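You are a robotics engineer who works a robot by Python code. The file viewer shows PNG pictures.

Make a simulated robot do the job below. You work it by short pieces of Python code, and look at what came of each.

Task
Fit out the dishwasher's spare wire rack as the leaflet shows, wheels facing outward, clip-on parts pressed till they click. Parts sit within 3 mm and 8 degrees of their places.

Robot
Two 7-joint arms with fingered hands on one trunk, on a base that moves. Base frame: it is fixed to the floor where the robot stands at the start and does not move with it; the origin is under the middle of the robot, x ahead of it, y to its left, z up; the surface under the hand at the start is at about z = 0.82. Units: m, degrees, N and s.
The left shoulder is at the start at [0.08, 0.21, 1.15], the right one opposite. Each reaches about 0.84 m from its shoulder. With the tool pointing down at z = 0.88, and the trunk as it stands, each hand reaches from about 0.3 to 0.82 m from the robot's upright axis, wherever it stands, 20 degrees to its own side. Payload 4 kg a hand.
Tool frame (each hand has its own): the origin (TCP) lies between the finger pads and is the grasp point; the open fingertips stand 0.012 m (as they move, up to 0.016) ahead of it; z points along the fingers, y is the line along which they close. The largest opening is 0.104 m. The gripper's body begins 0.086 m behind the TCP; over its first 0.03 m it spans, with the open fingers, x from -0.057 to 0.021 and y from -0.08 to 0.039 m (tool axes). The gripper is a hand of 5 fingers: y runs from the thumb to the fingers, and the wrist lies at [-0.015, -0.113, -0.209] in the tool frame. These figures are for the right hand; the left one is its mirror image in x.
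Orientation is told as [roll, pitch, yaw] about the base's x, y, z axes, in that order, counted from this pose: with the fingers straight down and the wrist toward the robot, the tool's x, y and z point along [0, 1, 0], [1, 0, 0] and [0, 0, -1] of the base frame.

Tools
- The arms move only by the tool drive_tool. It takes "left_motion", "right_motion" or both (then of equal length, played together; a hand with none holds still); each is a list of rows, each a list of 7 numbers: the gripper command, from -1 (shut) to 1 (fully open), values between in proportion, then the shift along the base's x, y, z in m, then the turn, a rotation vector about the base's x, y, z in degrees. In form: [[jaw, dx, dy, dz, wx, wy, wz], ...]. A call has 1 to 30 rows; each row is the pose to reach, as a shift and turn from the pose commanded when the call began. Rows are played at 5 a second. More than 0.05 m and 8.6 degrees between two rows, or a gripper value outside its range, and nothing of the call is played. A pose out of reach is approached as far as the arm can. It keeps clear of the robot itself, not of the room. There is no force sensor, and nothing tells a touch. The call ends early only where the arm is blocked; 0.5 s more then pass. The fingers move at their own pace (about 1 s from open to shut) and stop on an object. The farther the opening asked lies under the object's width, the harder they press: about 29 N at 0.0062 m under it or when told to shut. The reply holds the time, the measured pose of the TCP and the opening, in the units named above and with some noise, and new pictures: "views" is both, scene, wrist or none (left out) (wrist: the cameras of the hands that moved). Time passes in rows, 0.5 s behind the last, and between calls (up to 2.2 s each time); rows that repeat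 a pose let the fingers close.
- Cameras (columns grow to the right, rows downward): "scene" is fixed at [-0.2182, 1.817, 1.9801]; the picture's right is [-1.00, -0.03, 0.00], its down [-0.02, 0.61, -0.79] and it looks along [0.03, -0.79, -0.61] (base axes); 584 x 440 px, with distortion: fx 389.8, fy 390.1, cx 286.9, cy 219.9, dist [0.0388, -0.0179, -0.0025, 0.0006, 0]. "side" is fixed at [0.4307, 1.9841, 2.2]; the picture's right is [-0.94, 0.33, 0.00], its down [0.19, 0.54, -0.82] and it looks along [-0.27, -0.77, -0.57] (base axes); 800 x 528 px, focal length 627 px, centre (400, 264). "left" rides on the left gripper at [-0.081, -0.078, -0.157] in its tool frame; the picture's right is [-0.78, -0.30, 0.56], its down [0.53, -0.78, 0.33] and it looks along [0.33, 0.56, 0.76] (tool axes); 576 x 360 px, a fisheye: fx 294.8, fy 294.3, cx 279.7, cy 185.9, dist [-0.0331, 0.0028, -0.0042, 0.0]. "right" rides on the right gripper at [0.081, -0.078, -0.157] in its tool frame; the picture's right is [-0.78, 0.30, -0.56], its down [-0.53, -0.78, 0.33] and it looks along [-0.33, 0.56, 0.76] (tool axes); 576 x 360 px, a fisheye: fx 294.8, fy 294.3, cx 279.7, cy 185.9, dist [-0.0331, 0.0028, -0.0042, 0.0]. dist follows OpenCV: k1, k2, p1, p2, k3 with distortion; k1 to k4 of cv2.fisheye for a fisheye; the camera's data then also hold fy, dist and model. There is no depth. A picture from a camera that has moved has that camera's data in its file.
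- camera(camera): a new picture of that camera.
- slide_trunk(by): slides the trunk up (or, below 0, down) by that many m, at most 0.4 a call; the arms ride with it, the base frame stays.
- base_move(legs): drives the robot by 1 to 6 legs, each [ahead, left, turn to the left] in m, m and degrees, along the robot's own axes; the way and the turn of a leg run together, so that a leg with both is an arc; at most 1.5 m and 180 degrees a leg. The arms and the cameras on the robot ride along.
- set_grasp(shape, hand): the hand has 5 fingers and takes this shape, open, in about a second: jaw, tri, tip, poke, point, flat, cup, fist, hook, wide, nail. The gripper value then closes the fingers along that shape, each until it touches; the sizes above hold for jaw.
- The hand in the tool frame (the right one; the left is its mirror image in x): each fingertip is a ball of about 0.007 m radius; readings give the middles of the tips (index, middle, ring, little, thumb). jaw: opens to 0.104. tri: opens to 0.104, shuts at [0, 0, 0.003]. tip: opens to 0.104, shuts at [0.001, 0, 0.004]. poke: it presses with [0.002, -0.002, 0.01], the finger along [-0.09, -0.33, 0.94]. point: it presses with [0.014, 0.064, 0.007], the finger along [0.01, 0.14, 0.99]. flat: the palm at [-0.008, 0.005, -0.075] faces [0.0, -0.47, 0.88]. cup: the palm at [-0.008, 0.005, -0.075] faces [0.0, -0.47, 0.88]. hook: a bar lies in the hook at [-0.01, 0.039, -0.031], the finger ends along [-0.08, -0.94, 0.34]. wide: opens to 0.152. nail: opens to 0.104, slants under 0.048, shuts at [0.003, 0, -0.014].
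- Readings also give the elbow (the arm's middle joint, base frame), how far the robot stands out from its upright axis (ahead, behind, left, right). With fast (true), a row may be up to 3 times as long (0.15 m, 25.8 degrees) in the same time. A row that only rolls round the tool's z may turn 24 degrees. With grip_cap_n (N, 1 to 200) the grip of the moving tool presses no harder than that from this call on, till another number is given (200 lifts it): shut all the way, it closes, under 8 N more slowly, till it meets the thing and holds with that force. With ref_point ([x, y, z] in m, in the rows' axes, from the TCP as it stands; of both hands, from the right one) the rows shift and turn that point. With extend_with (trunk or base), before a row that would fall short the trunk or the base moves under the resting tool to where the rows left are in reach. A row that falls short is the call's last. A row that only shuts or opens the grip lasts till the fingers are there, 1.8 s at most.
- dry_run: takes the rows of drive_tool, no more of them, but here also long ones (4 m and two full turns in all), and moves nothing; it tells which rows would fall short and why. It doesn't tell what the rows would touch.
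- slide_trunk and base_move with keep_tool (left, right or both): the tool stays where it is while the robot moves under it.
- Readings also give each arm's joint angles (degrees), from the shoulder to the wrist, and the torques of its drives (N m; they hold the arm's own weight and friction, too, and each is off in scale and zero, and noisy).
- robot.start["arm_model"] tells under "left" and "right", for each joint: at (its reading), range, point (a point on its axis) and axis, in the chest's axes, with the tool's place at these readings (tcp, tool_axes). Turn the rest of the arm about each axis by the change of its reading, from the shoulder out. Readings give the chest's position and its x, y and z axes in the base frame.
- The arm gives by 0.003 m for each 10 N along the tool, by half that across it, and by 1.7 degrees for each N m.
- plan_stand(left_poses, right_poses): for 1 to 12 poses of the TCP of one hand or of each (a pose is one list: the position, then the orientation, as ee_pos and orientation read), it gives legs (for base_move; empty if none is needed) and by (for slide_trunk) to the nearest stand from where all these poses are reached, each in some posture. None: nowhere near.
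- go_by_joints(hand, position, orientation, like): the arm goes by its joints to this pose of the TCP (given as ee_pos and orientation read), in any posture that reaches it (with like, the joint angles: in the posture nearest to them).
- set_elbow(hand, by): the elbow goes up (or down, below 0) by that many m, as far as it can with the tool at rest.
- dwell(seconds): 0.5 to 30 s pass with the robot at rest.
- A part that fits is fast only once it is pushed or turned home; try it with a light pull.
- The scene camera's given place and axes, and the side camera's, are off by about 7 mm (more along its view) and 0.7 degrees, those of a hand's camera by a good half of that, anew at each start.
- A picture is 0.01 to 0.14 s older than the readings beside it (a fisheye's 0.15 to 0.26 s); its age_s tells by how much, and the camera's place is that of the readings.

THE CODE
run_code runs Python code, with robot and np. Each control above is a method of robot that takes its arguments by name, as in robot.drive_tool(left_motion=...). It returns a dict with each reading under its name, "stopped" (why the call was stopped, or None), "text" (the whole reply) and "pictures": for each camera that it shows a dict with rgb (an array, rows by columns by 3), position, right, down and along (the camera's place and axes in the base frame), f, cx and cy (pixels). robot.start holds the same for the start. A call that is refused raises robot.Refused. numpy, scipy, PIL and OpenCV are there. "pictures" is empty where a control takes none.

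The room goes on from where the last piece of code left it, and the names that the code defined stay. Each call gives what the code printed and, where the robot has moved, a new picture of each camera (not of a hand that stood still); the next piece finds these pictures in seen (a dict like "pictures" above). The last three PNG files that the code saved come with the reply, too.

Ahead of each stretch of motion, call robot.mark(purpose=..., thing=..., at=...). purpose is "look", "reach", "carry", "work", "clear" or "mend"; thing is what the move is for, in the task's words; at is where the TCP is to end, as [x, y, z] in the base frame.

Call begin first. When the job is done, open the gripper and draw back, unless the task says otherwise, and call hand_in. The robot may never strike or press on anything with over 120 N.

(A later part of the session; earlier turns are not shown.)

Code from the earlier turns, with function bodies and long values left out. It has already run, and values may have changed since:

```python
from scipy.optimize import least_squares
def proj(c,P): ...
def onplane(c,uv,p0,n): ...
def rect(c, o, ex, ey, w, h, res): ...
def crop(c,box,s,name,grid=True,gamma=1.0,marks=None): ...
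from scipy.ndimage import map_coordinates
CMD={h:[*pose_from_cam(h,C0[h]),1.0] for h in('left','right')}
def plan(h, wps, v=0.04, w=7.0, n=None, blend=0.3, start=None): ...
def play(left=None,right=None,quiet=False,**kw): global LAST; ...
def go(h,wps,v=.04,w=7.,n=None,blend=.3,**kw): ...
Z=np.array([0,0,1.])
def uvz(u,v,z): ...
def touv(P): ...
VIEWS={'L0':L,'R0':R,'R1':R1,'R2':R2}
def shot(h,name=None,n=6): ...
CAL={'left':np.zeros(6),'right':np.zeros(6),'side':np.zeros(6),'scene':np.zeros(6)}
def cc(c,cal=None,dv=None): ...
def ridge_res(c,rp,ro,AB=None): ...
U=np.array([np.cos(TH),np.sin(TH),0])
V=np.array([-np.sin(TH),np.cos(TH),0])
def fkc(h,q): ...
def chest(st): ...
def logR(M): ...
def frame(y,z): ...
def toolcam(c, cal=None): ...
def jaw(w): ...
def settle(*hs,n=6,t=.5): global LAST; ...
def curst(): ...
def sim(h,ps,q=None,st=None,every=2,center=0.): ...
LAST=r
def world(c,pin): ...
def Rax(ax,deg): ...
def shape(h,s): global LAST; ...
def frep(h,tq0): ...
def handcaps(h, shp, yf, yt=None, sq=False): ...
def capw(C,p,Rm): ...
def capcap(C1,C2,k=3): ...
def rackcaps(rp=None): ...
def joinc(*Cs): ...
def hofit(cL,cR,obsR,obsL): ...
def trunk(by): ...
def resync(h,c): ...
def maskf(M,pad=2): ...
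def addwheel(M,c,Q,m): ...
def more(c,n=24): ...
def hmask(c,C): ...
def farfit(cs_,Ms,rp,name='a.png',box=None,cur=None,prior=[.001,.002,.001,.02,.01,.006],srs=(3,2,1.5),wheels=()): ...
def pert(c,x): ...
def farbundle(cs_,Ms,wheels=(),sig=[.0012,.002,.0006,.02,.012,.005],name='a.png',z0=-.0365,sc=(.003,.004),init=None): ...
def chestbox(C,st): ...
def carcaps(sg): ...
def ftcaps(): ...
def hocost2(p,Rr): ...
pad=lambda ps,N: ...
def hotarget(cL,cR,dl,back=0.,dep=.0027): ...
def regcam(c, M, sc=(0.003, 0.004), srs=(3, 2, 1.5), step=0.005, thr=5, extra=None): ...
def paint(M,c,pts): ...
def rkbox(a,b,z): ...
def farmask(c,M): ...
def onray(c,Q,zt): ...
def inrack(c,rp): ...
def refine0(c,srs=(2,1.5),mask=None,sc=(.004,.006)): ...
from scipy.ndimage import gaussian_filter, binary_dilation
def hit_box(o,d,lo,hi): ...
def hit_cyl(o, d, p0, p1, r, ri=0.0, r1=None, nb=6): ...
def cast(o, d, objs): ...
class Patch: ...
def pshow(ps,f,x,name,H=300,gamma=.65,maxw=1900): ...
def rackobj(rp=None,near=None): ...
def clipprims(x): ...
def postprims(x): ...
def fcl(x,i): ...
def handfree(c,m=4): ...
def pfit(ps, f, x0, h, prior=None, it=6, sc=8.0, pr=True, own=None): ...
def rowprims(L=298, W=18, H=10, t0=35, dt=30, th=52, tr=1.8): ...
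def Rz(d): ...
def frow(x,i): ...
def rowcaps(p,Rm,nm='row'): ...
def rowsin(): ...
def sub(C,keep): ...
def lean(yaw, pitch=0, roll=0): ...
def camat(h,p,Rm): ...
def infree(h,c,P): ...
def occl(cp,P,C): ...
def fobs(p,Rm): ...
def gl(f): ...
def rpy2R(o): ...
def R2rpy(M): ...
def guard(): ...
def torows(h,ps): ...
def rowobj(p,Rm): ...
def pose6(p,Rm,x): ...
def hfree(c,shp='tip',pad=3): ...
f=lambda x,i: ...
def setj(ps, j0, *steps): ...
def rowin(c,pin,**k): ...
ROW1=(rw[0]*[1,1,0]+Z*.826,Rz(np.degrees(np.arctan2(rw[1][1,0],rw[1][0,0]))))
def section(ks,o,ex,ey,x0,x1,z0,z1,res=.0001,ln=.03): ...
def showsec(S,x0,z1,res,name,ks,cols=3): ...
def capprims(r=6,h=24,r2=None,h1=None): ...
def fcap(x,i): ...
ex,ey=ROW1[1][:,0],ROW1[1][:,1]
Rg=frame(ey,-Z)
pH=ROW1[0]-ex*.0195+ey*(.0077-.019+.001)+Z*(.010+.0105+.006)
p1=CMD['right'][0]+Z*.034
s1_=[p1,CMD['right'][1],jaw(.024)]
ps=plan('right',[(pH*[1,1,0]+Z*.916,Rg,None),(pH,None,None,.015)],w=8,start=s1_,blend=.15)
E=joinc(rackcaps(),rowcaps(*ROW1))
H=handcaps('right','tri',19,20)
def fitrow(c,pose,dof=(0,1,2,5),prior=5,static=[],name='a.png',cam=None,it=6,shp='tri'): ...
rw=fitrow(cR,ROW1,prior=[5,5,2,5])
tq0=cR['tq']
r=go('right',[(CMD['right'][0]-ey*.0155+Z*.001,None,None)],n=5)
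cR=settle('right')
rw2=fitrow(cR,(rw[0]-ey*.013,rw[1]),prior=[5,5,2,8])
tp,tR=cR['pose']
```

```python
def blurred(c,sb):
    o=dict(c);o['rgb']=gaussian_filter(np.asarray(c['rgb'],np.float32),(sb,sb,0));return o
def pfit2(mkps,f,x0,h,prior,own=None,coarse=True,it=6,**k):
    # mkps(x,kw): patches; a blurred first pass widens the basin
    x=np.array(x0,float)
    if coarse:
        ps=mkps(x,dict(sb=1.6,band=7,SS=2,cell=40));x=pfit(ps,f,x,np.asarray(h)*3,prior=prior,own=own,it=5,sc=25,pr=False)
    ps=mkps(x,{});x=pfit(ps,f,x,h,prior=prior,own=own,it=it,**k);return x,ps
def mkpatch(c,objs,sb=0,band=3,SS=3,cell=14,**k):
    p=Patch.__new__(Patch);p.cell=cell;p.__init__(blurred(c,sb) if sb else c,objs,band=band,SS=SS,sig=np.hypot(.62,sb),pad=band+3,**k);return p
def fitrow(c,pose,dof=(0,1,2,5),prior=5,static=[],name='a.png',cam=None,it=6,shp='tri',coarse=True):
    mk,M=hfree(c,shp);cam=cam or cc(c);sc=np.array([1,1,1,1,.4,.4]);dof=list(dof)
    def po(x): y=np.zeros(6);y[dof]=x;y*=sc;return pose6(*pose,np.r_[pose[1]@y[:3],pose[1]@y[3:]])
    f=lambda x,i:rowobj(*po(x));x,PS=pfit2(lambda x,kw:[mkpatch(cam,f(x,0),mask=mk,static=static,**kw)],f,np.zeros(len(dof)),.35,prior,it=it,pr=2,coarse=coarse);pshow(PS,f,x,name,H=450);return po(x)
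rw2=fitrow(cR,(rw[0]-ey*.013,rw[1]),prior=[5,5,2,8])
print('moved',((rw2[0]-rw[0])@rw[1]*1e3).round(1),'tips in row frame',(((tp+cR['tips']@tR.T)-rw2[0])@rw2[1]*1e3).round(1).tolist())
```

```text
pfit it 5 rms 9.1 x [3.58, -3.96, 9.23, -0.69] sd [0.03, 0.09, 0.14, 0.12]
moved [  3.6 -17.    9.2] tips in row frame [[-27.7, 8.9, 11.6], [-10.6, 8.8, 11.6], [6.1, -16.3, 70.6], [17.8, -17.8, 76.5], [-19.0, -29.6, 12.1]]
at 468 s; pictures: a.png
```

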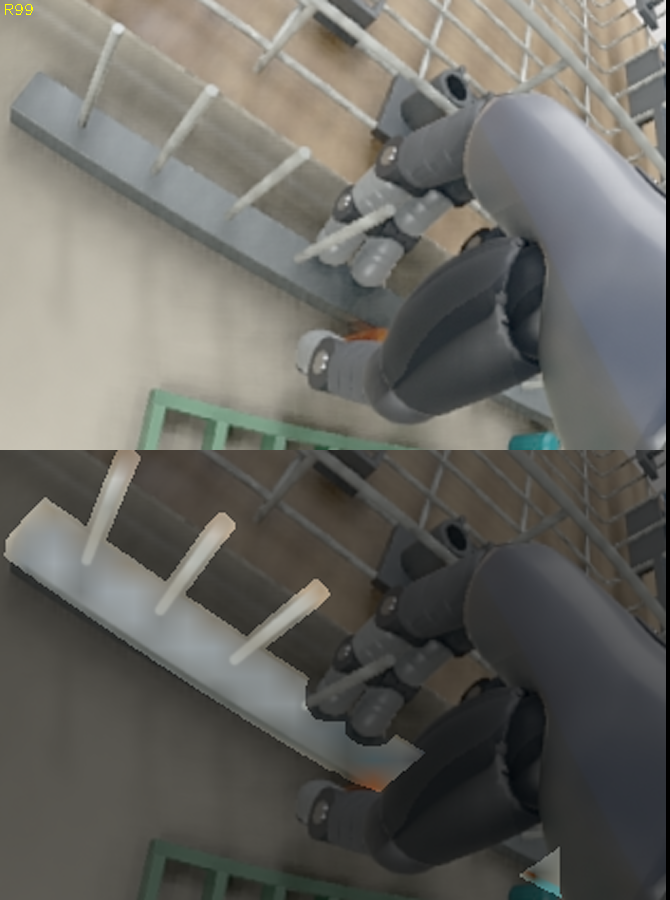

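```python
def ridges(c,A,B,sr,rad=.0018,step=.005,mask=None,thr=5,F=None):
    # bright thin lines near the projected segments A-B: (segment, t, u, v, nu, nv)
    im=np.asarray(c['rgb'],np.float32);im=im*120/im.mean();F=im[...,2]-.35*im[...,0] if F is None else F;out=[];offs=np.arange(-sr-5,sr+5.01,.25);H,Wd=F.shape
    for w,(a,b) in enumerate(zip(A,B)):
        n=max(int(np.linalg.norm(b-a)/step),2);t=(np.arange(n)+.5)/n;P=a+(b-a)*t[:,None];uv=proj(c,P);d=proj(c,P+(b-a)/np.linalg.norm(b-a)*.001)-uv;d/=np.linalg.norm(d,axis=1)[:,None];nr=d[:,::-1]*[1,-1]
        ok=(uv[:,0]>4)&(uv[:,0]<Wd-5)&(uv[:,1]>4)&(uv[:,1]<H-5)
        if mask is not None: ok&=mask(uv,P)
        dist=np.linalg.norm(P-c['position'],axis=1)
        for i in np.where(ok)[0]:
            pr=np.mean([map_coordinates(F,[uv[i,1]+offs*nr[i,1]+s*d[i,1],uv[i,0]+offs*nr[i,0]+s*d[i,0]],order=1,mode='nearest') for s in(-1.5,0,1.5)],0)
            wd=max(rad*c['f']/dist[i],.8);k=int(round(min(wd+1.6,4.5)/.25));ps_=gaussian_filter(pr,wd*.6/.25);idx=np.where(np.abs(offs)<=sr)[0]
            resp=ps_[idx]-np.maximum(ps_[idx-k],ps_[idx+k]);r2=ps_[idx]-.5*(ps_[idx-k]+ps_[idx+k]);m=r2.argmax()
            if m in(0,len(idx)-1) or resp[m]<thr or resp[m]<.5*r2[m]:continue
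            out.append((w,t[i],*(uv[i]+(offs[idx[m]]+.25*(r2[m-1]-r2[m+1])/(2*(r2[m-1]-2*r2[m]+r2[m+1])))*nr[i]),*nr[i]))
    return np.array(out).reshape(-1,6)
TA=np.array([[s*(.035+.03*i),0,.013] for s in(1,-1) for i in range(4)]);TB=TA+[0,0,.049]
def rowfit(cams,masks,pose,dof=range(6),prior=5,statics=None,name='a.png',srs=(7,4,2),it=6,H=400,fine=True):
    sc=np.array([1,1,1,1,.4,.4]);dof=list(dof);pv=np.broadcast_to(prior,len(dof)).astype(float);x=np.zeros(len(dof))
    def po(x): y=np.zeros(6);y[dof]=x;y*=sc;return pose6(*pose,np.r_[pose[1]@y[:3],pose[1]@y[3:]])
    def AB(x): p,Rm=po(x);return p+TA@Rm.T,p+TB@Rm.T
    for sr in srs:
        ro=[ridges(c,*AB(x),sr,mask=m) for c,m in zip(cams,masks)]
        def g(x):
            e=np.concatenate([ridge_res(c,None,o,AB(x)) for c,o in zip(cams,ro) if len(o)])/.5;return np.r_[np.sign(e)*np.sqrt(np.log1p(e*e)),x/pv*2]
        x=least_squares(g,x).x;
    if len(srs):print('tines',[len(o) for o in ro],x.round(2))
    if not fine:return po(x)
    x1=x.copy();f=lambda y,i:rowobj(*po(x1+y));PS=[mkpatch(c,f(0*x,0),mask=m,static=statics[i] if statics else []) for i,(c,m) in enumerate(zip(cams,masks))]
    y=pfit(PS,f,0*x,.3,prior=pv,it=it,pr=2);pshow(PS,f,y,name,H=H);return po(x1+y)
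def intool(c,pose): tp,tR=c['pose'];return (pose[0]-tp)@tR,tR.T@pose[1]
pin=intool(VIEWS['R98'],rw);pin=(pin[0]+[.003,0,-.003],pin[1])
pin=rowfit([toolcam(cR)],[hfree(cR,'tri')[0]],pin,prior=[3,3,2,1,1,4]);rw2=world(cR,pin)
print('moved',((rw2[0]-rw[0])@rw[1]*1e3).round(1),np.degrees(logR(rw[1].T@rw2[1])).round(2),'tips in row frame',((cR['tips']-pin[0])@pin[1]*1e3).round(1).tolist())
```

```text
tines [19] [ 0.79 -0.56 -0.    0.17  0.06  1.81]
pfit it 5 rms 6.8 x [0.39, 1.54, 0.72, -0.41, -0.01, 2.02] sd [0.04, 0.07, 0.11, 0.08, 0.11, 0.08]
moved [  4.  -14.6   1.6] [-0.13 -0.28  1.44] tips in row frame [[-27.7, 7.3, 19.4], [-10.6, 6.7, 19.3], [5.5, -19.1, 78.2], [17.2, -20.9, 84.0], [-20.2, -31.4, 19.8]]
at 468 s; pictures: a.png
```

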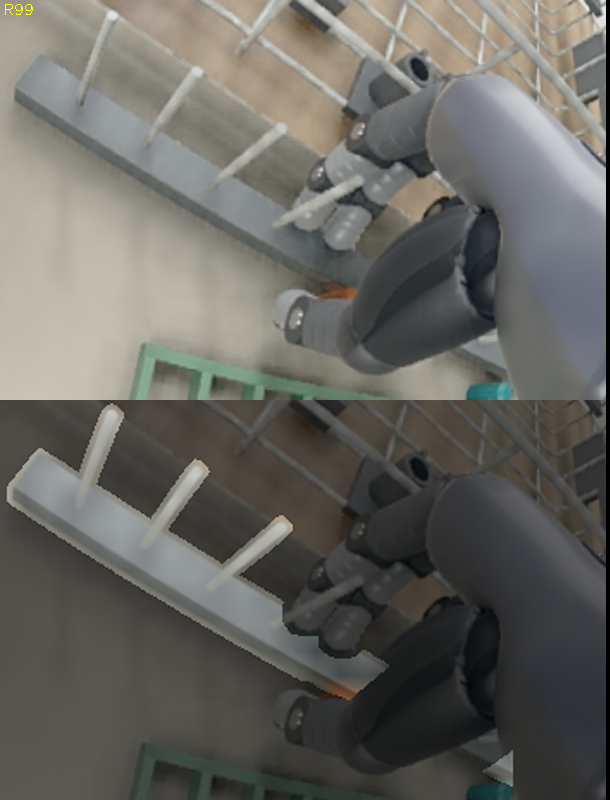

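```python
p=CMD['right'][0];Rg=Rz(1.3)@CMD['right'][1];pg=(p+ey*.0112)*[1,1,0]+Z*.8396
robot.mark(purpose='reach',thing='tine row',at=pg.tolist())
ps=plan('right',[(p+Z*.0045+ey*.002,None,None),(pg*[1,1,0]+Z*(p[2]+.0035),Rg,None),(pg,None,None)],v=.006,blend=.25)
r=play(right=ps);F=frep('right',tq0);print(r['right_fingertips'])
cR=settle('right');pin=rowfit([toolcam(cR)],[hfree(cR,'tri')[0]],(pin[0]+[0,-.011,-.009],Rax(Z,1.3)@pin[1]),prior=[3,3,2,1,1,4])
print('tips in row frame',((cR['tips']-pin[0])@pin[1]*1e3).round(1).tolist())
```

```text
right t 469.6 pos [0.6281, -0.0019, 0.8431] [0.2, -0.4, 84.1] err mm [-1.2  1.   3.5] deg [ 0.4  0.2 -0.1] w 0.0224 q [21.1, 1.2, -13.9, 91.2, 37.6, -89.0, -84.6]
  F(a,b,z) [-0.2  0.1  9.5] err [-1.3  0.8  3.5] w 0.0224
[[0.0091, 0.0185, 0.0039], [-0.008, 0.0175, 0.0034], [-0.0246, -0.0066, -0.0552], [-0.0357, -0.0082, -0.0626], [0.0004, -0.02, 0.0033]]
shot R100
  right act-cmd [-1.6  1.9  3.2] [ 0.54 -0.33  0.08] read-cmd [-1.8  1.5  2.5] w 0.0224 tips [[9.1, 18.5, 3.9], [-8.7, 18.1, 4.2], [0.4, -20.0, 3.3]]
tines [25] [ 0.99 -2.36 -0.01  0.37  0.38 -0.32]
pfit it 4 rms 6.4 x [0.04, -0.37, -4.02, -1.04, 0.94, -0.27] sd [0.04, 0.05, 0.09, 0.07, 0.09, 0.06]
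tips in row frame [[-29.1, 20.2, 14.5], [-11.3, 19.7, 14.2], [4.3, -6.0, 73.3], [15.4, -7.8, 80.7], [-20.6, -18.4, 14.5]]
at 470 s; pictures: scene, right, side, a.png
```

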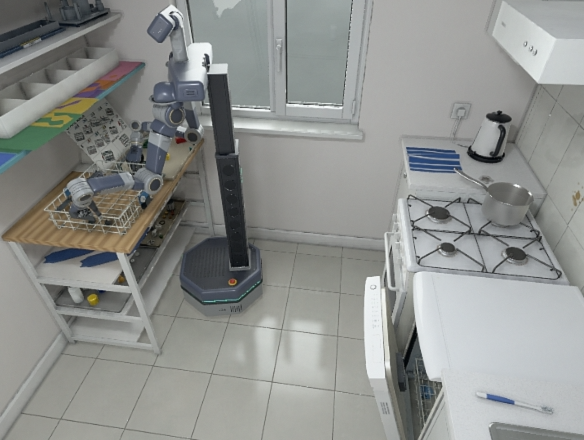

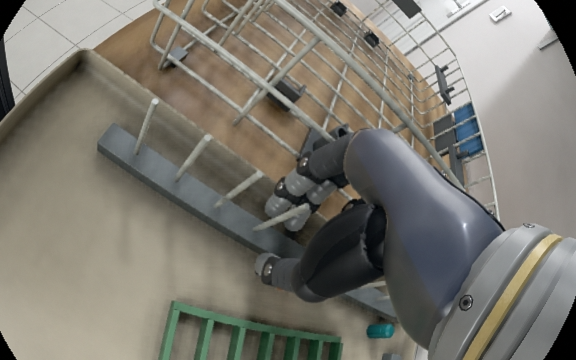

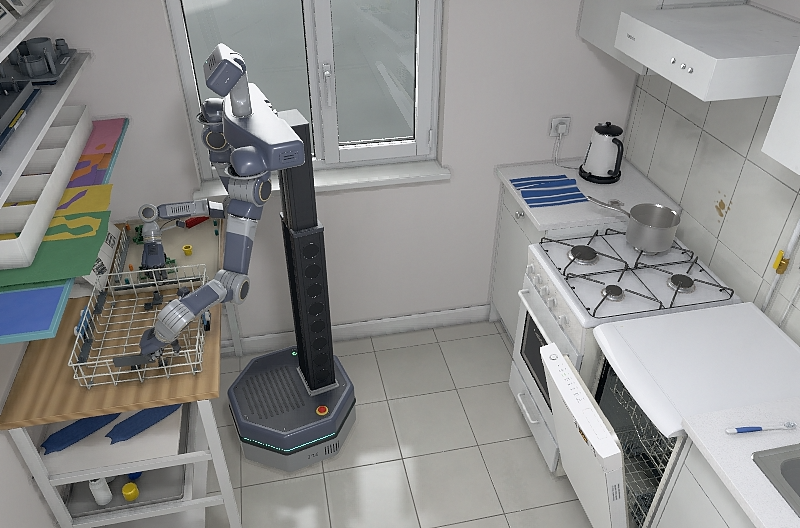

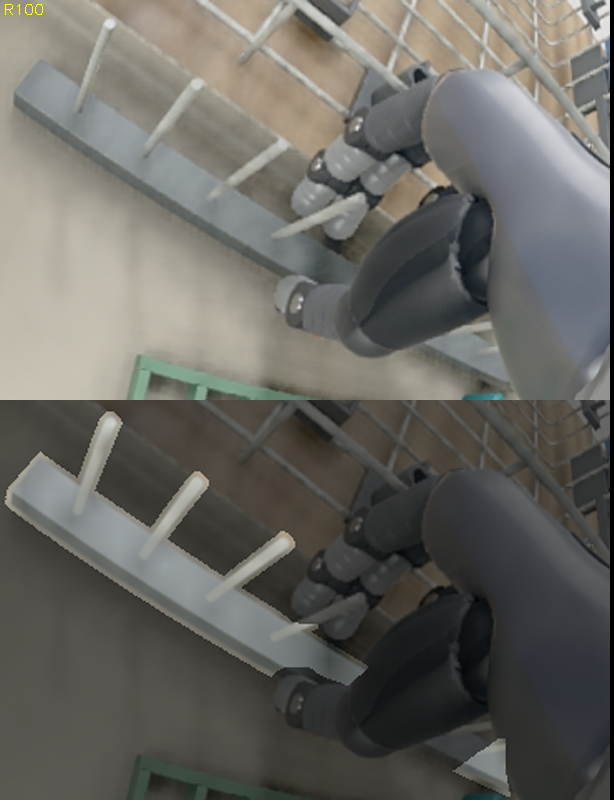

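```python
r=go('right',[(CMD['right'][0]-ey*.0035-Z*.0005,None,None)],n=3);F=frep('right',tq0);print(r['right_fingertips'])
cR=settle('right');pin=rowfit([toolcam(cR)],[hfree(cR,'tri')[0]],(pin[0]+[0,.004,-.004],pin[1]),prior=[3,3,2,1,1,4])
print('tips in row frame',((cR['tips']-pin[0])@pin[1]*1e3).round(1).tolist())
```

```text
right t 471.1 pos [0.6274, -0.0039, 0.8427] [-0.2, -0.7, 84.2] err mm [-1.4  2.5  3.6] deg [ 0.7 -0.3 -0. ] w 0.0234 q [21.5, 0.9, -13.4, 91.4, 37.8, -89.2, -85.8]
  F(a,b,z) [-0.8  1.4 11.7] err [-1.8  2.2  3.6] w 0.0234
[[0.0091, 0.0185, 0.0039], [-0.0087, 0.0208, 0.0042], [-0.0246, -0.0066, -0.0552], [-0.0357, -0.0082, -0.0626], [0.0004, -0.02, 0.0033]]
shot R101
  right act-cmd [1.2 0.  0.3] [ 0.16 -0.1  -0.19] read-cmd [-2.   0.7  2.3] w 0.0219 tips [[9.1, 18.5, 3.9], [-8.9, 17.8, 3.9], [0.4, -20.0, 3.3]]
tines [22] [-0.07 -0.59 -0.    0.21  0.1   0.2 ]
pfit it 5 rms 6.1 x [0.4, 0.46, -3.98, -0.01, -0.14, -0.34] sd [0.04, 0.06, 0.1, 0.06, 0.1, 0.07]
tips in row frame [[-29.5, 16.4, 14.3], [-11.5, 15.6, 14.4], [4.0, -9.6, 73.2], [15.1, -11.3, 80.6], [-20.9, -22.1, 14.5]]
at 472 s; pictures: scene, right, side, a.png
```

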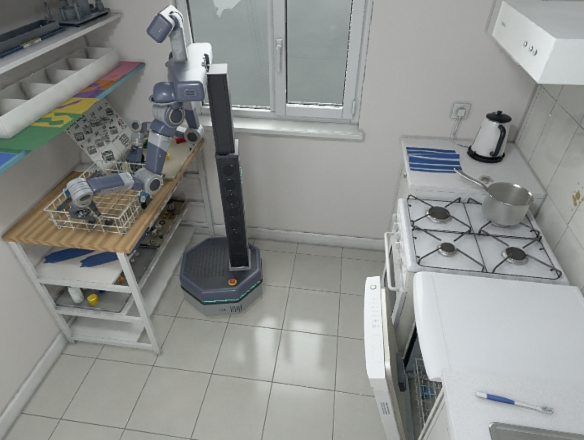

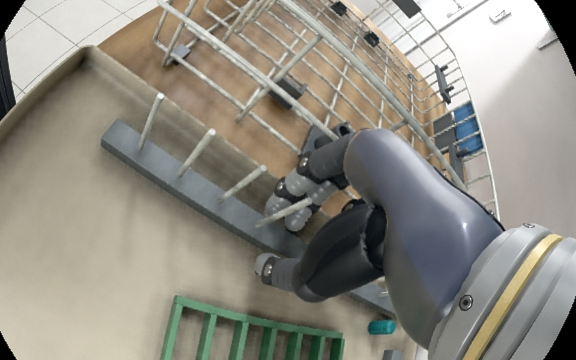

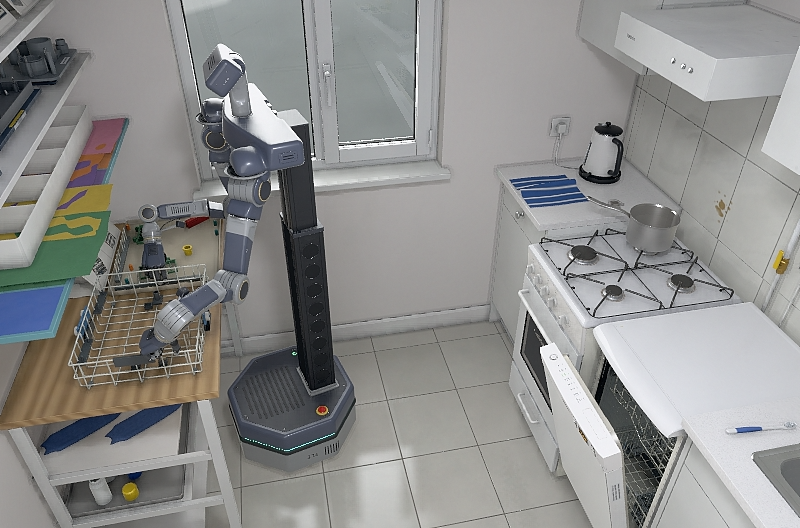

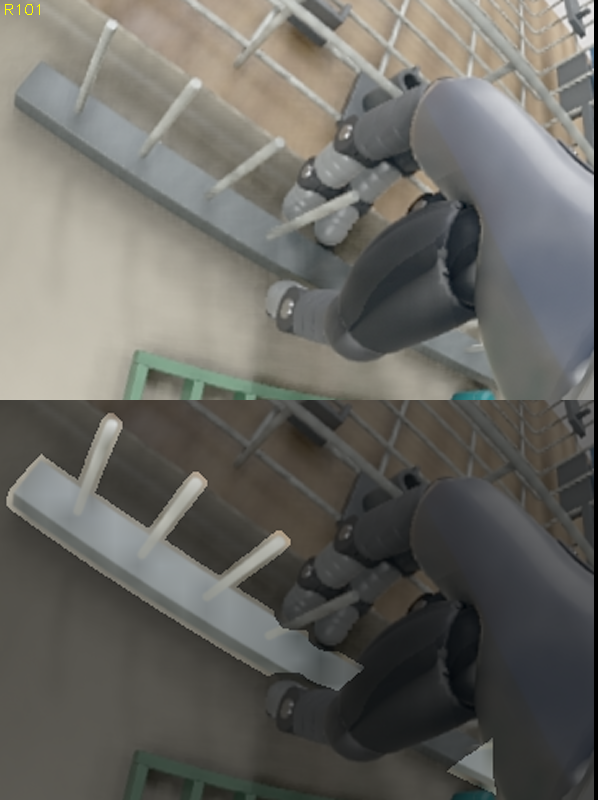

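```python
def wrench(h,tq1,tq0,q):
    cp,C=chest(curst());t,T,P,AX=fkc(h,np.radians(q));J=np.hstack([np.cross(AX,t-P),AX]);w=1/np.array([.4,.5,.3,.3,.12,.12,.08])
    W=np.linalg.lstsq(J*w[:,None],-(np.asarray(tq1)-tq0)*w,rcond=None)[0];return T.T@W[:3],T.T@W[3:]
for k in['R99','R100','R101']:
    c=VIEWS[k];F,M=wrench('right',c['tq'],tq0,c['q']);print(k,c['tq']-tq0,'F tool',F.round(1),'M',M.round(2),'line at',(np.cross(F,M)/(F@F)*1e3).round())
cL=shot('left');c=cc(cL);q=proj(c,np.array(LAST['right_ee_pos'])+Z*.03).round().astype(int);print(q)
r=robot.camera(camera='side');s=r['pictures']['side'];crop(s,(110,190,210,290),10,'a.png',gamma=.7)
crop(VIEWS['R101'],(240,140,420,340),7,'b.png',gamma=.6);crop(VIEWS['L83'],(330,0,576,230),5,'c.png',gamma=.6)
```

```text
R99 [ 0.43 -0.85 -0.01 -1.2  -0.46 -0.15 -0.05] F tool [ 0.4  0.9 -3.7] M [ 0.14 -0.2   0.14] line at [-42. -39. -15.]
R100 [ 0.64 -1.74  0.21 -2.58 -1.24  0.39 -0.13] F tool [ 1.   0.7 -9.8] M [ 0.05  0.12 -0.09] line at [12. -4.  1.]
R101 [-0.04 -1.56 -0.41 -1.21 -0.25  0.1  -0.13] F tool [-1.6 -0.7 -4.7] M [ 0.15  0.45 -0.14] line at [ 86. -37. -24.]
shot L94
[493  12]
at 472 s; pictures: a.png, b.png, c.png
```

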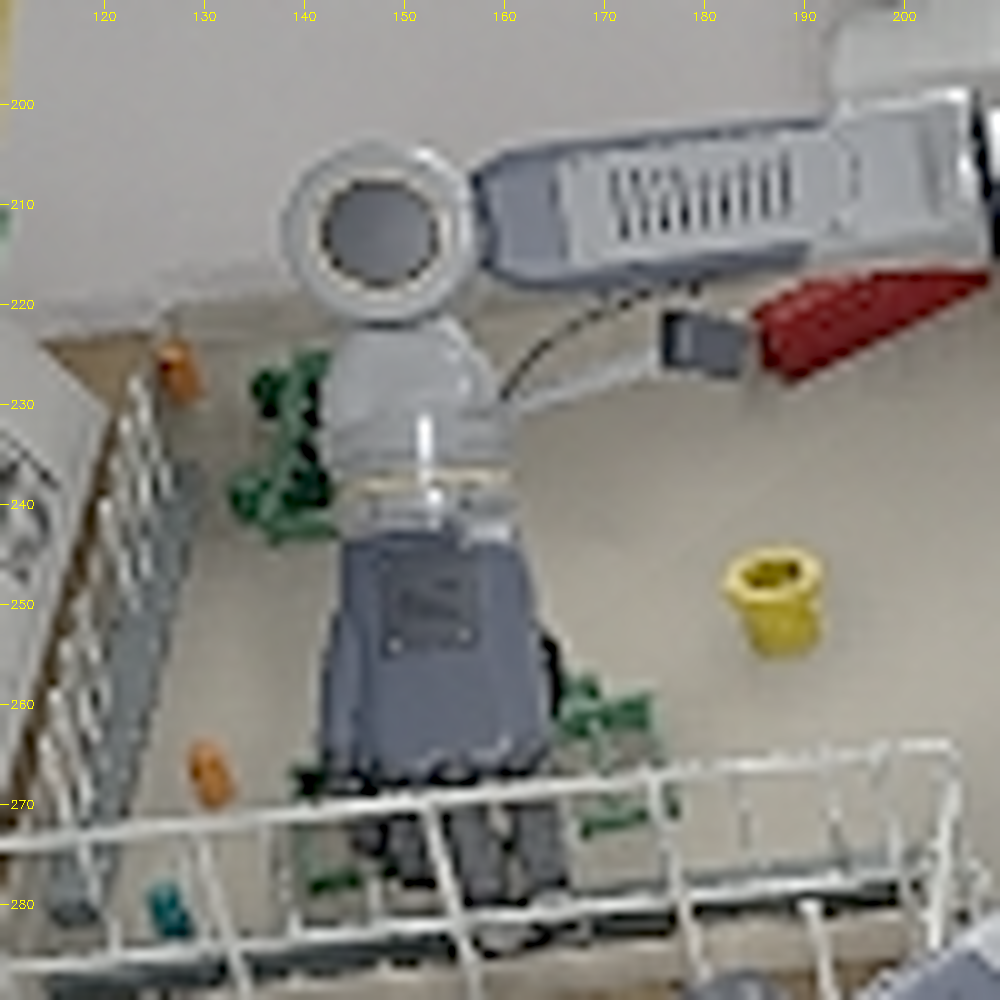

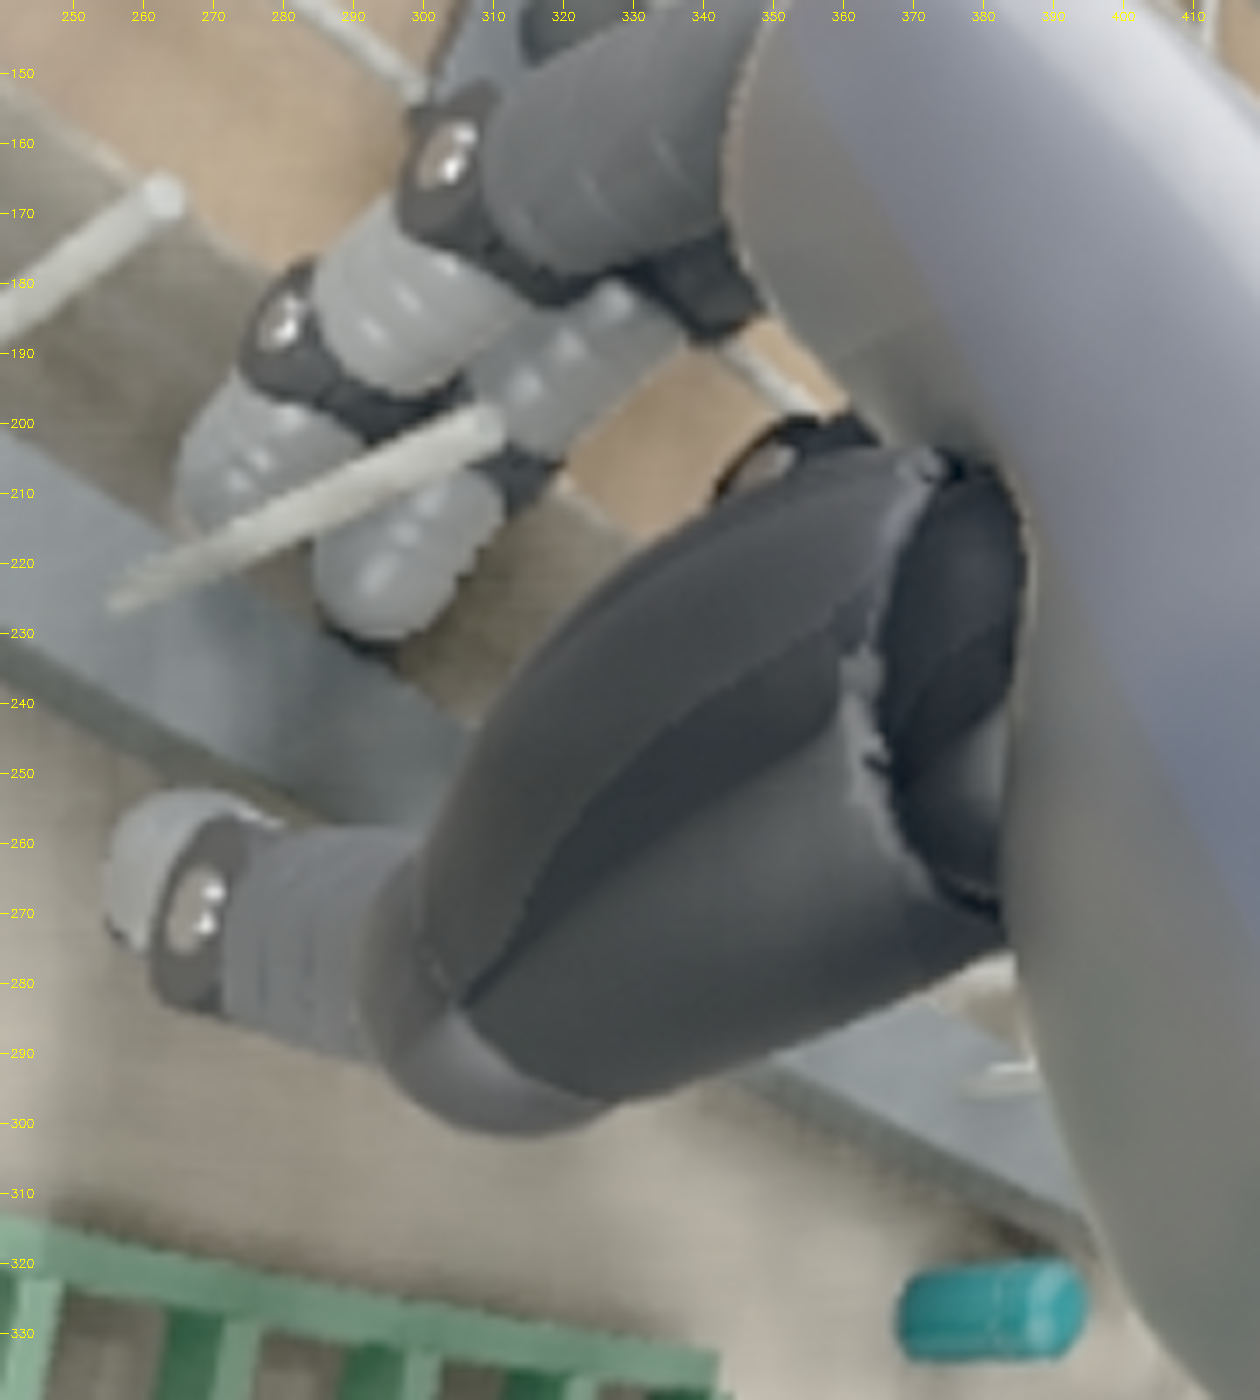

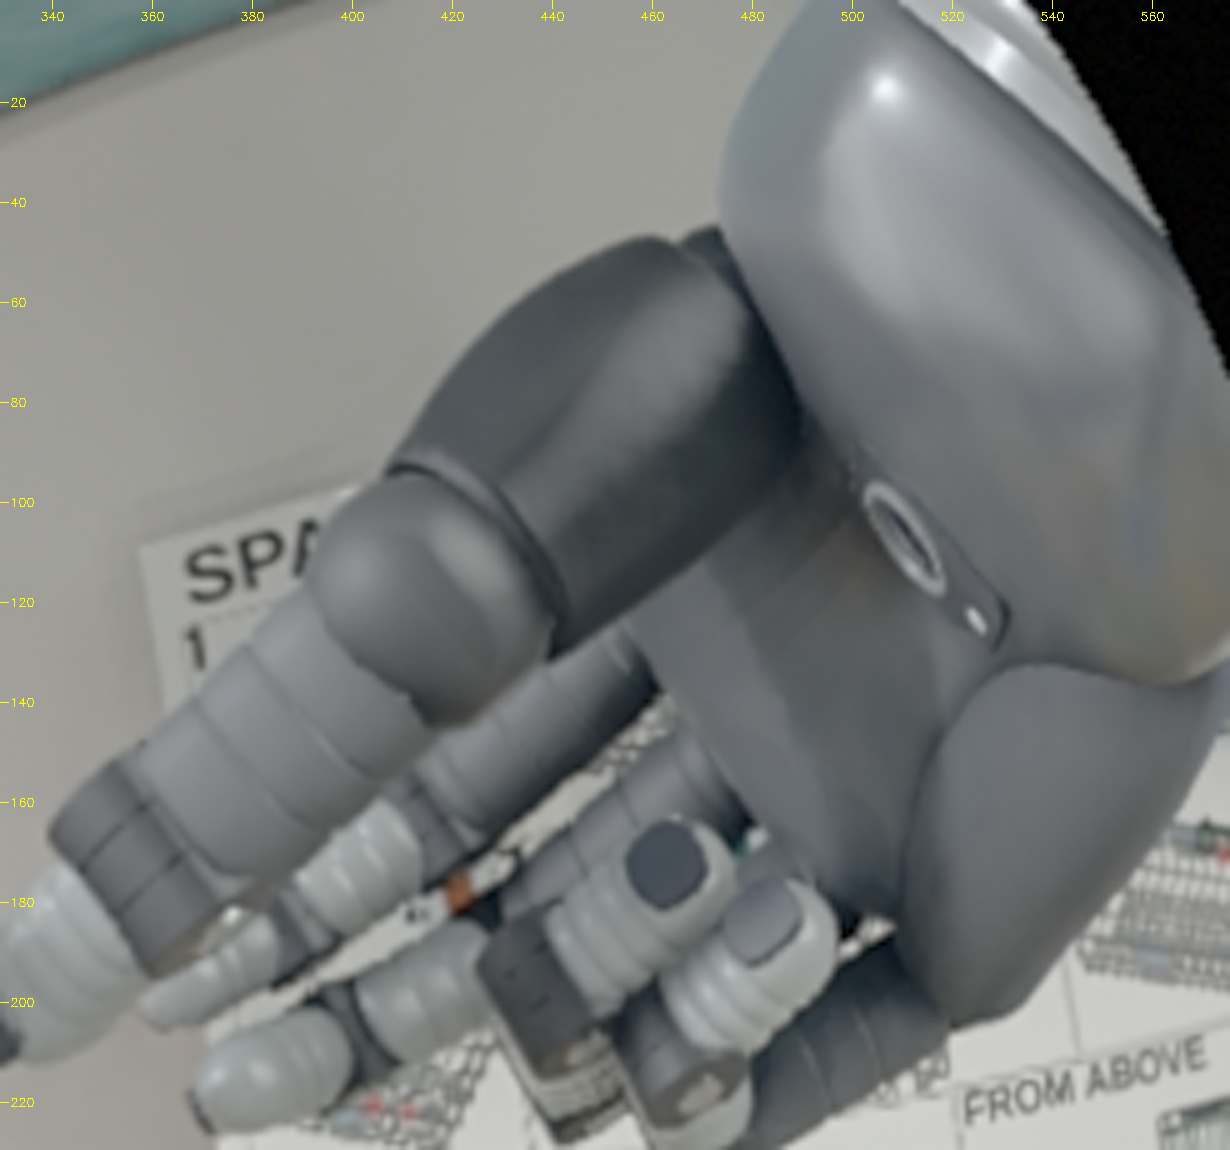

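```python
for k in['R11','R12','R13','R21','R22','R23','R25','R26','R27','R33','R38','R39','R65','R76','R98','R99','R100','R101']:
    c=VIEWS[k]
    if 'read' in c: print(k,c['read'][0].round(4),R2rpy(c['read'][1]).round(),'cmd z %.4f'%c['cmd'][0][2],'cam z %.4f'%c['pose'][0][2],c['w'],(c['tips'][[0,1,4]]*1e3).round(1).tolist())
print(CAL)
for k in['R98','R99','R100','R101']:
    c=VIEWS[k];o=regcam(c,hfree(c,'tri')[1]);print('   tcp z %.4f'%o['pose'][0][2],touv(o['pose'][0]).round(4))
```

```text
R11 [ 0.4823 -0.1018  0.8196] [  0.   0. -37.] cmd z 0.8207 cam z 0.8192 0.0483 [[1.1, 31.3, -12.7], [-8.5, -3.9, -47.1], [1.0, -31.7, -14.2]]
R12 [ 0.4805 -0.1035  0.8197] [  0.   0. -37.] cmd z 0.8192 cam z 0.8189 0.0483 [[1.1, 31.3, -12.7], [-8.5, -3.9, -47.1], [0.4, -32.7, -13.7]]
R13 [ 0.481  -0.1022  0.8478] [  0.   0. -37.] cmd z 0.8492 cam z 0.8486 0.0347 [[1.2, 23.5, -14.1], [-8.8, -2.2, -56.9], [1.8, -25.5, -15.3]]
R21 [ 0.4822 -0.1082  0.8421] [ 0. -0. 38.] cmd z 0.8416 cam z 0.8422 0.0183 [[0.1, 15.0, 2.5], [-8.5, -4.1, -47.6], [0.1, -14.2, 3.3]]
R22 [ 0.4839 -0.1095  0.8423] [ 0. -0. 38.] cmd z 0.8407 cam z 0.8436 0.0132 [[0.1, 14.7, 3.8], [-8.5, -4.1, -47.6], [0.3, -16.0, 2.6]]
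R23 [ 0.4836 -0.1107  0.8422] [ 0.  0. 38.] cmd z 0.8407 cam z 0.8421 0.0032 [[4.7, 6.2, 4.1], [-8.9, -3.6, -51.5], [-0.2, -10.8, 3.1]]
R25 [ 0.5103 -0.081   0.8579] [-0.  0. 48.] cmd z 0.8590 cam z 0.8596 0.0935 [[-0.3, 54.0, 4.2], [-7.8, -3.8, -46.9], [-0.2, -55.6, 3.3]]
R26 [ 0.5116 -0.0794  0.8392] [-0.  0. 48.] cmd z 0.8393 cam z 0.8398 0.0935 [[-0.3, 54.0, 4.2], [-7.8, -3.8, -46.9], [-0.2, -55.6, 3.3]]
R27 [ 0.5099 -0.0805  0.8395] [-0. -0. 48.] cmd z 0.8393 cam z 0.8402 0.0853 [[1.0, 47.8, 4.0], [-8.2, -4.5, -52.0], [0.3, -50.0, 2.8]]
R33 [ 0.5396 -0.2694  0.8423] [ -0.  -0. -36.] cmd z 0.8411 cam z 0.8421 0.0947 [[0.8, 54.8, 3.0], [-7.8, -3.8, -47.3], [0.4, -56.2, 2.6]]
R38 [ 0.4539 -0.1597  0.8343] [ 0.  0. 79.] cmd z 0.8334 cam z 0.8355 0.0197 [[9.3, 14.8, 3.1], [-8.9, 15.8, 4.1], [-0.2, -22.4, 3.0]]
R65 [ 0.6553 -0.2063  0.8652] [ 0.  0. 36.] cmd z 0.8640 cam z 0.8645 0.0193 [[9.2, 16.4, 4.5], [-9.8, 15.5, 4.0], [-0.3, -19.2, 2.4]]
R76 [ 0.7067 -0.2546  0.8758] [  0.  -0. -31.] cmd z 0.8758 cam z 0.8765 0.0168 [[9.7, 15.4, 5.2], [-8.6, 14.5, 2.5], [-0.3, -19.4, 2.9]]
R98 [0.6259 0.0016 0.8511] [ 0.  0. 83.] cmd z 0.8525 cam z 0.8507 0.0226 [[9.1, 18.5, 3.9], [-8.2, 19.2, 3.6], [0.4, -20.0, 3.3]]
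R99 [ 0.6271 -0.0155  0.848 ] [ 0. -0. 83.] cmd z 0.8462 cam z 0.8485 0.0227 [[9.1, 18.5, 3.9], [-8.0, 18.4, 3.9], [0.4, -20.0, 3.3]]
R100 [ 0.6275 -0.0014  0.8421] [-0. -0. 84.] cmd z 0.8396 cam z 0.8428 0.0224 [[9.1, 18.5, 3.9], [-8.7, 18.1, 4.2], [0.4, -20.0, 3.3]]
R101 [ 0.6268 -0.0057  0.8414] [-0. -0. 84.] cmd z 0.8391 cam z 0.8394 0.0219 [[9.1, 18.5, 3.9], [-8.9, 17.8, 3.9], [0.4, -20.0, 3.3]]
{'left': array([-0.00236642, -0.00114841,  0.00510752, -0.00348862,  0.00222412,  0.00055246]), 'right': array([-0.00054194,  0.00275178, -0.00028565, -0.00202069,  0.00124237,  0.00363332]), 'side': array([0., 0., 0., 0., 0., 0.]), 'scene': array([0., 0., 0., 0., 0., 0.])}
fitrack n 377 med 0.19 uvz [0.645  0.3467 0.8284] yaw -8.08 []
reg R98 635 shift(a,b,z) [0.3 0.1 0.5] [ 0.04  0.2  -0.21]
   tcp z 0.8512 [0.6215 0.0695 0.8512]
fitrack n 351 med 0.24 uvz [0.6473 0.3468 0.8301] yaw -8.18 []
reg R99 601 shift(a,b,z) [-1.3 -0.5 -0.9] [-0.01  0.31 -0.04]
   tcp z 0.8476 [0.6252 0.0533 0.8476]
fitrack n 339 med 0.23 uvz [0.6448 0.3467 0.8297] yaw -8.01 []
reg R100 576 shift(a,b,z) [ 0.3 -0.7 -0. ] [-0.1   0.26 -0.24]
   tcp z 0.8427 [0.6243 0.0662 0.8427]
fitrack n 287 med 0.26 uvz [0.6497 0.3479 0.8233] yaw -8.37 []
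reg R101 512 shift(a,b,z) [-3.   0.9  2.6] [0.48 0.04 0.04]
   tcp z 0.8420 [0.624  0.0628 0.842 ]
at 472 s; pictures: none, as the robot has not moved
```

```python
c=VIEWS['R101'];ct=toolcam(c)
for nm,uv,x in[('ixDIP',(279,186),.016),('ixPIP',(303,162),.017),('mdDIP',(312,205),-.009),('mdPIP',(340,181),-.01),('nail',(294,233),-.009),('mdtip',(295,221),-.009)]: print(nm,(onplane(ct,uv,[x,0,0],[1,0,0])*1e3).round(1))
RG={k:regcam(VIEWS[k],hfree(VIEWS[k],'tri')[1]) for k in['R99','R100']}
for k in['R93','R94','R97']: RG[k]=regcam(VIEWS[k],hfree(VIEWS[k],'tip')[1])
def section(ks,o,ex,ey,x0,x1,z0,z1,res=.0001,ln=.03):
    out=[]
    for k in ks:
        c=RG.get(k) or cc(k);im=np.mean([rect(c,o+ey*s+ex*x0+Z*z1,ex,-Z,x1-x0,z1-z0,res) for s in np.linspace(-ln,ln,9)],0);out.append(im*120/np.mean(c['rgb']))
    return out
ks=['R93','R94','R99','R100'];showsec(section(ks,uvz(.565,0,0),V,U,.05,.12,.815,.86,ln=.004),.05,.86,.0001,'a.png',ks,2)
crop(VIEWS['R99'],(0,20,200,200),7,'b.png',gamma=.8)
```

```text
ixDIP [16.  27.8 -7.2]
ixPIP [ 17.   36.1 -30.8]
mdDIP [ -9.   26.  -13.3]
mdPIP [-10.   37.6 -36.3]
nail [-9.   6.7 -1.8]
mdtip [-9.  17.5  2.1]
fitrack n 351 med 0.24 uvz [0.6473 0.3468 0.8301] yaw -8.18 []
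reg R99 601 shift(a,b,z) [-1.3 -0.5 -0.9] [-0.01  0.31 -0.04]
fitrack n 339 med 0.23 uvz [0.6448 0.3467 0.8297] yaw -8.01 []
reg R100 576 shift(a,b,z) [ 0.3 -0.7 -0. ] [-0.1   0.26 -0.24]
fitrack n 447 med 0.10 uvz [0.6464 0.3464 0.8292] yaw -8.11 []
reg R93 711 shift(a,b,z) [-0.6  0.4 -1. ] [ 0.15  0.06 -0.16]
fitrack n 375 med 0.13 uvz [0.6477 0.3455 0.8293] yaw -8.14 []
reg R94 590 shift(a,b,z) [-1.9  1.3 -1.4] [ 0.23  0.06 -0.13]
fitrack n 318 med 0.12 uvz [0.6467 0.3466 0.8287] yaw -8.11 []
reg R97 508 shift(a,b,z) [-1.   0.3 -0.7] [ 0.21 -0.01 -0.16]
at 472 s; pictures: a.png, b.png
```

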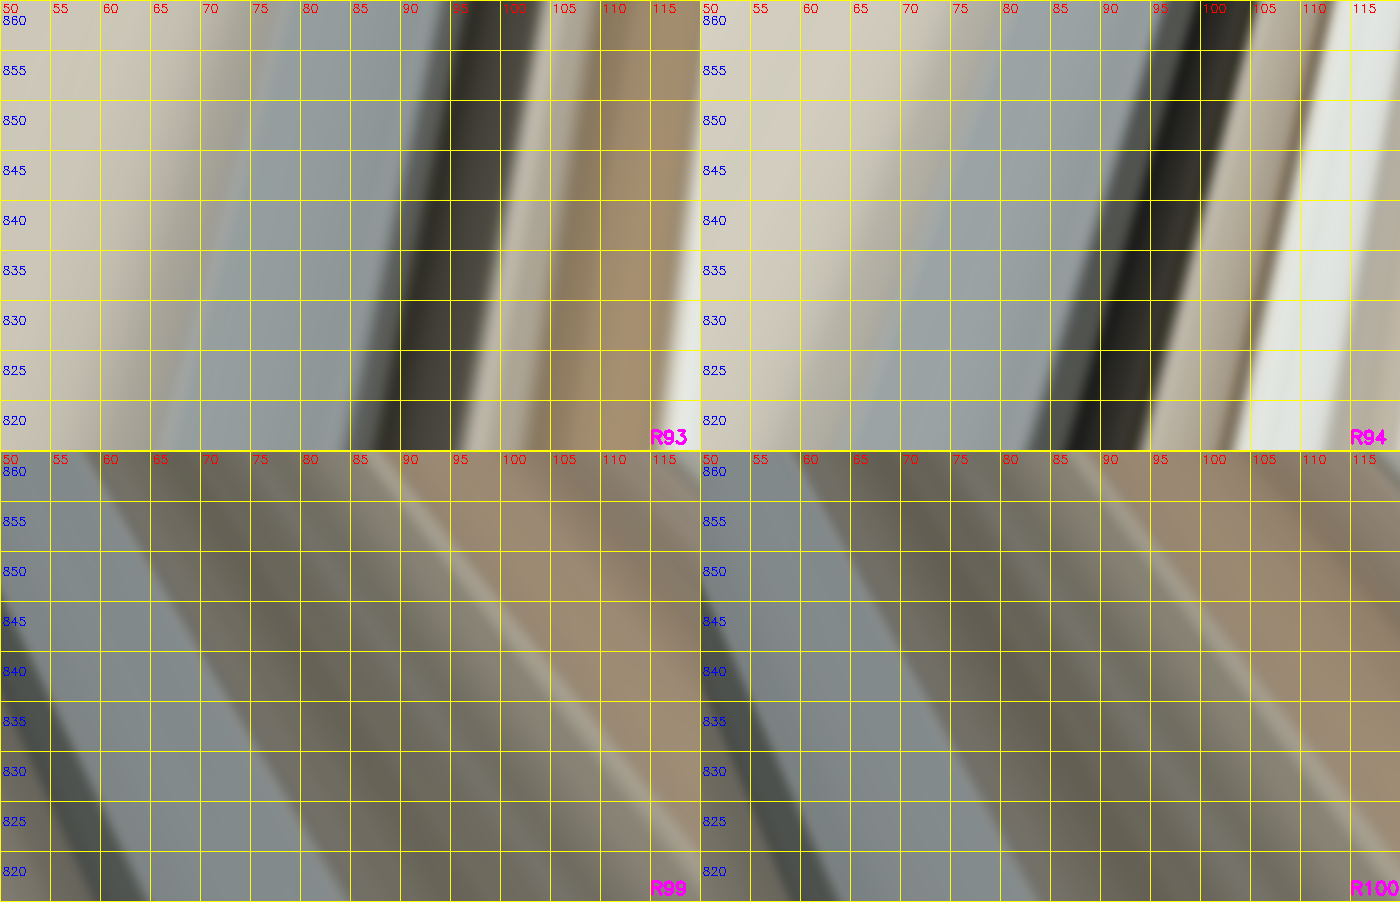

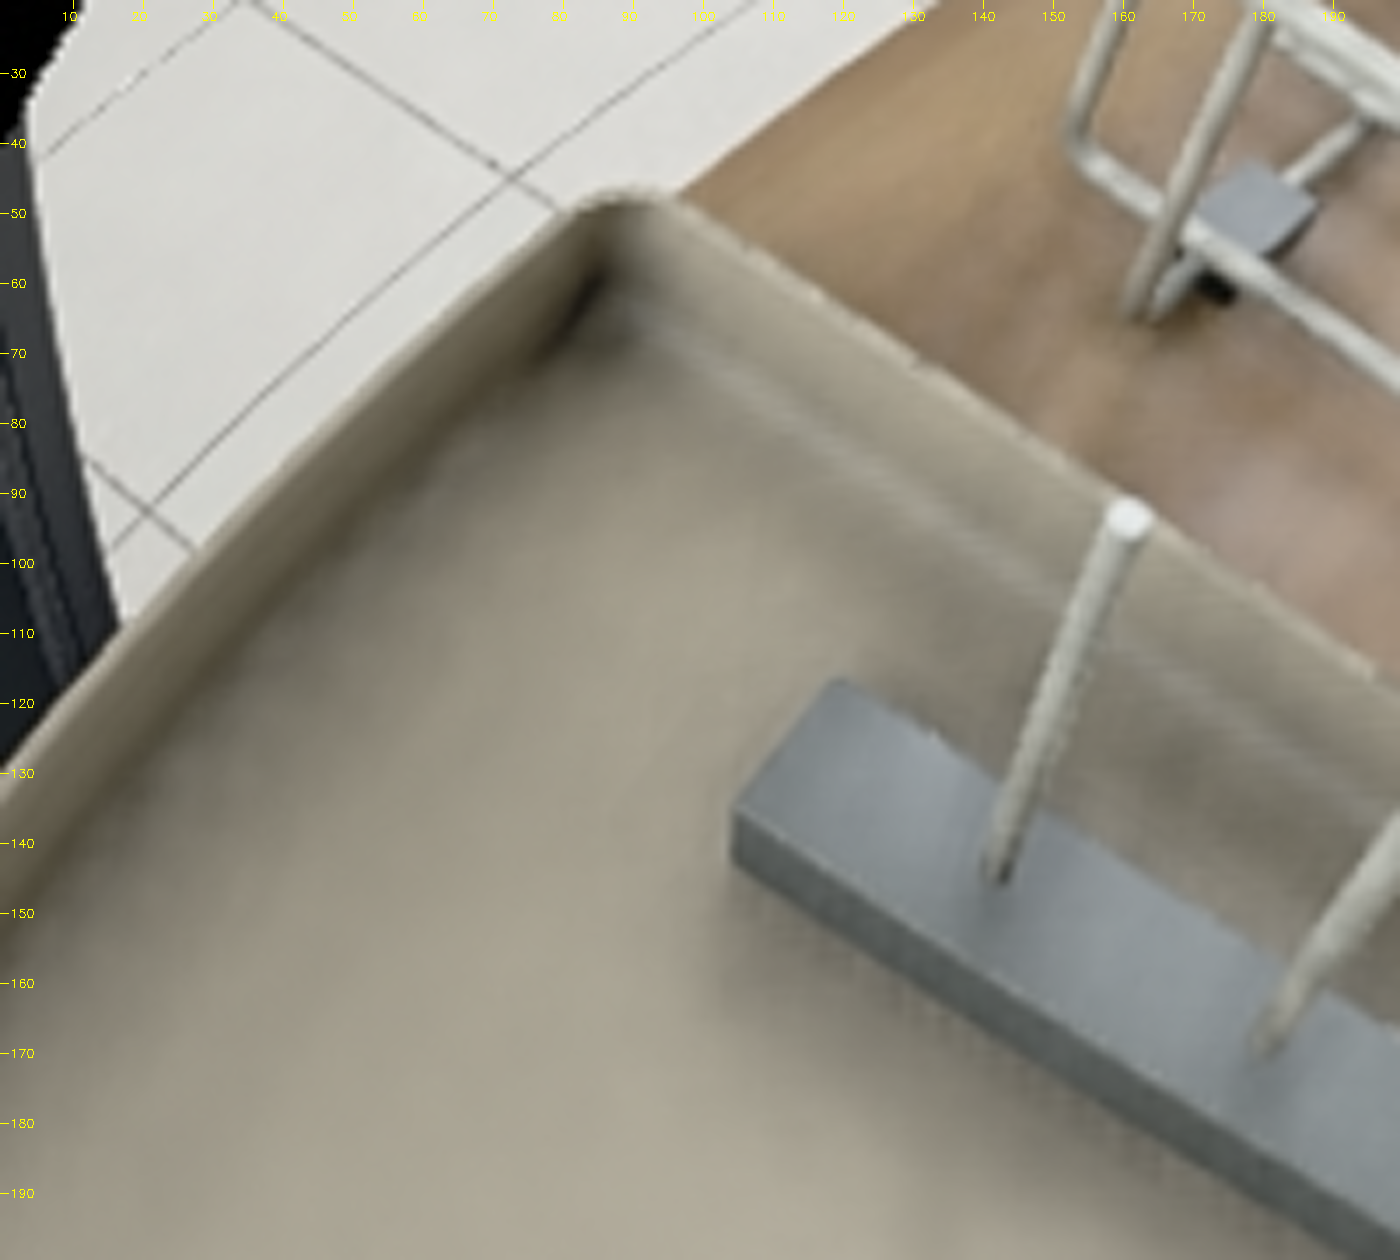

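```python
cR=settle('right');F=frep('right',tq0);print(LAST['right_fingertips'],LAST['right_ee_pos'],LAST['right_orientation']);print([ (k,VIEWS[k]['tips'][2:4].tolist()) for k in['R98','R99','R100','R101']])
pin=rowfit([toolcam(cR)],[hfree(cR,'tri')[0]],pin,prior=[3,3,2,1,1,4])
print('tips in row frame',((cR['tips']-pin[0])@pin[1]*1e3).round(1).tolist())
cL=shot('left',n=10);crop(cL,(455,0,535,50),20,'b.png',gamma=.7)
```

```text
shot R102
  right act-cmd [ 0.2  0.7 -0.3] [-0.12  0.01 -0.17] read-cmd [-2.1 -0.1 -0. ] w 0.022 tips [[9.1, 18.5, 3.9], [-8.7, 17.1, 2.2], [0.4, -20.0, 3.3]]
  F(a,b,z) [ 1.  -2.1  0.6] err [-2.1 -0.4 -0. ] w 0.022
[[0.0091, 0.0185, 0.0039], [-0.0087, 0.0171, 0.0022], [-0.0246, -0.0066, -0.0552], [-0.0357, -0.0082, -0.0626], [0.0004, -0.02, 0.0033]] [0.6267, -0.0065, 0.8391] [0.1, 0.1, 84.1]
[('R98', [[-0.0246, -0.0066, -0.0552], [-0.0369, -0.0078, -0.0616]]), ('R99', [[-0.0246, -0.0066, -0.0552], [-0.0363, -0.008, -0.0611]]), ('R100', [[-0.0246, -0.0066, -0.0552], [-0.0357, -0.0082, -0.0626]]), ('R101', [[-0.0246, -0.0066, -0.0552], [-0.0357, -0.0082, -0.0626]])]
tines [20] [-0.57 -1.4  -0.    0.36  0.2   2.19]
pfit it 5 rms 6.5 x [0.61, 0.48, 3.85, 0.37, -0.51, -0.77] sd [0.04, 0.06, 0.1, 0.06, 0.1, 0.07]
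tips in row frame [[-29.3, 17.7, 10.3], [-11.5, 16.1, 12.0], [4.0, -7.8, 69.4], [15.1, -9.5, 76.9], [-21.1, -20.9, 10.9]]
shot L95
at 472 s; pictures: scene, side, a.png, b.png
```

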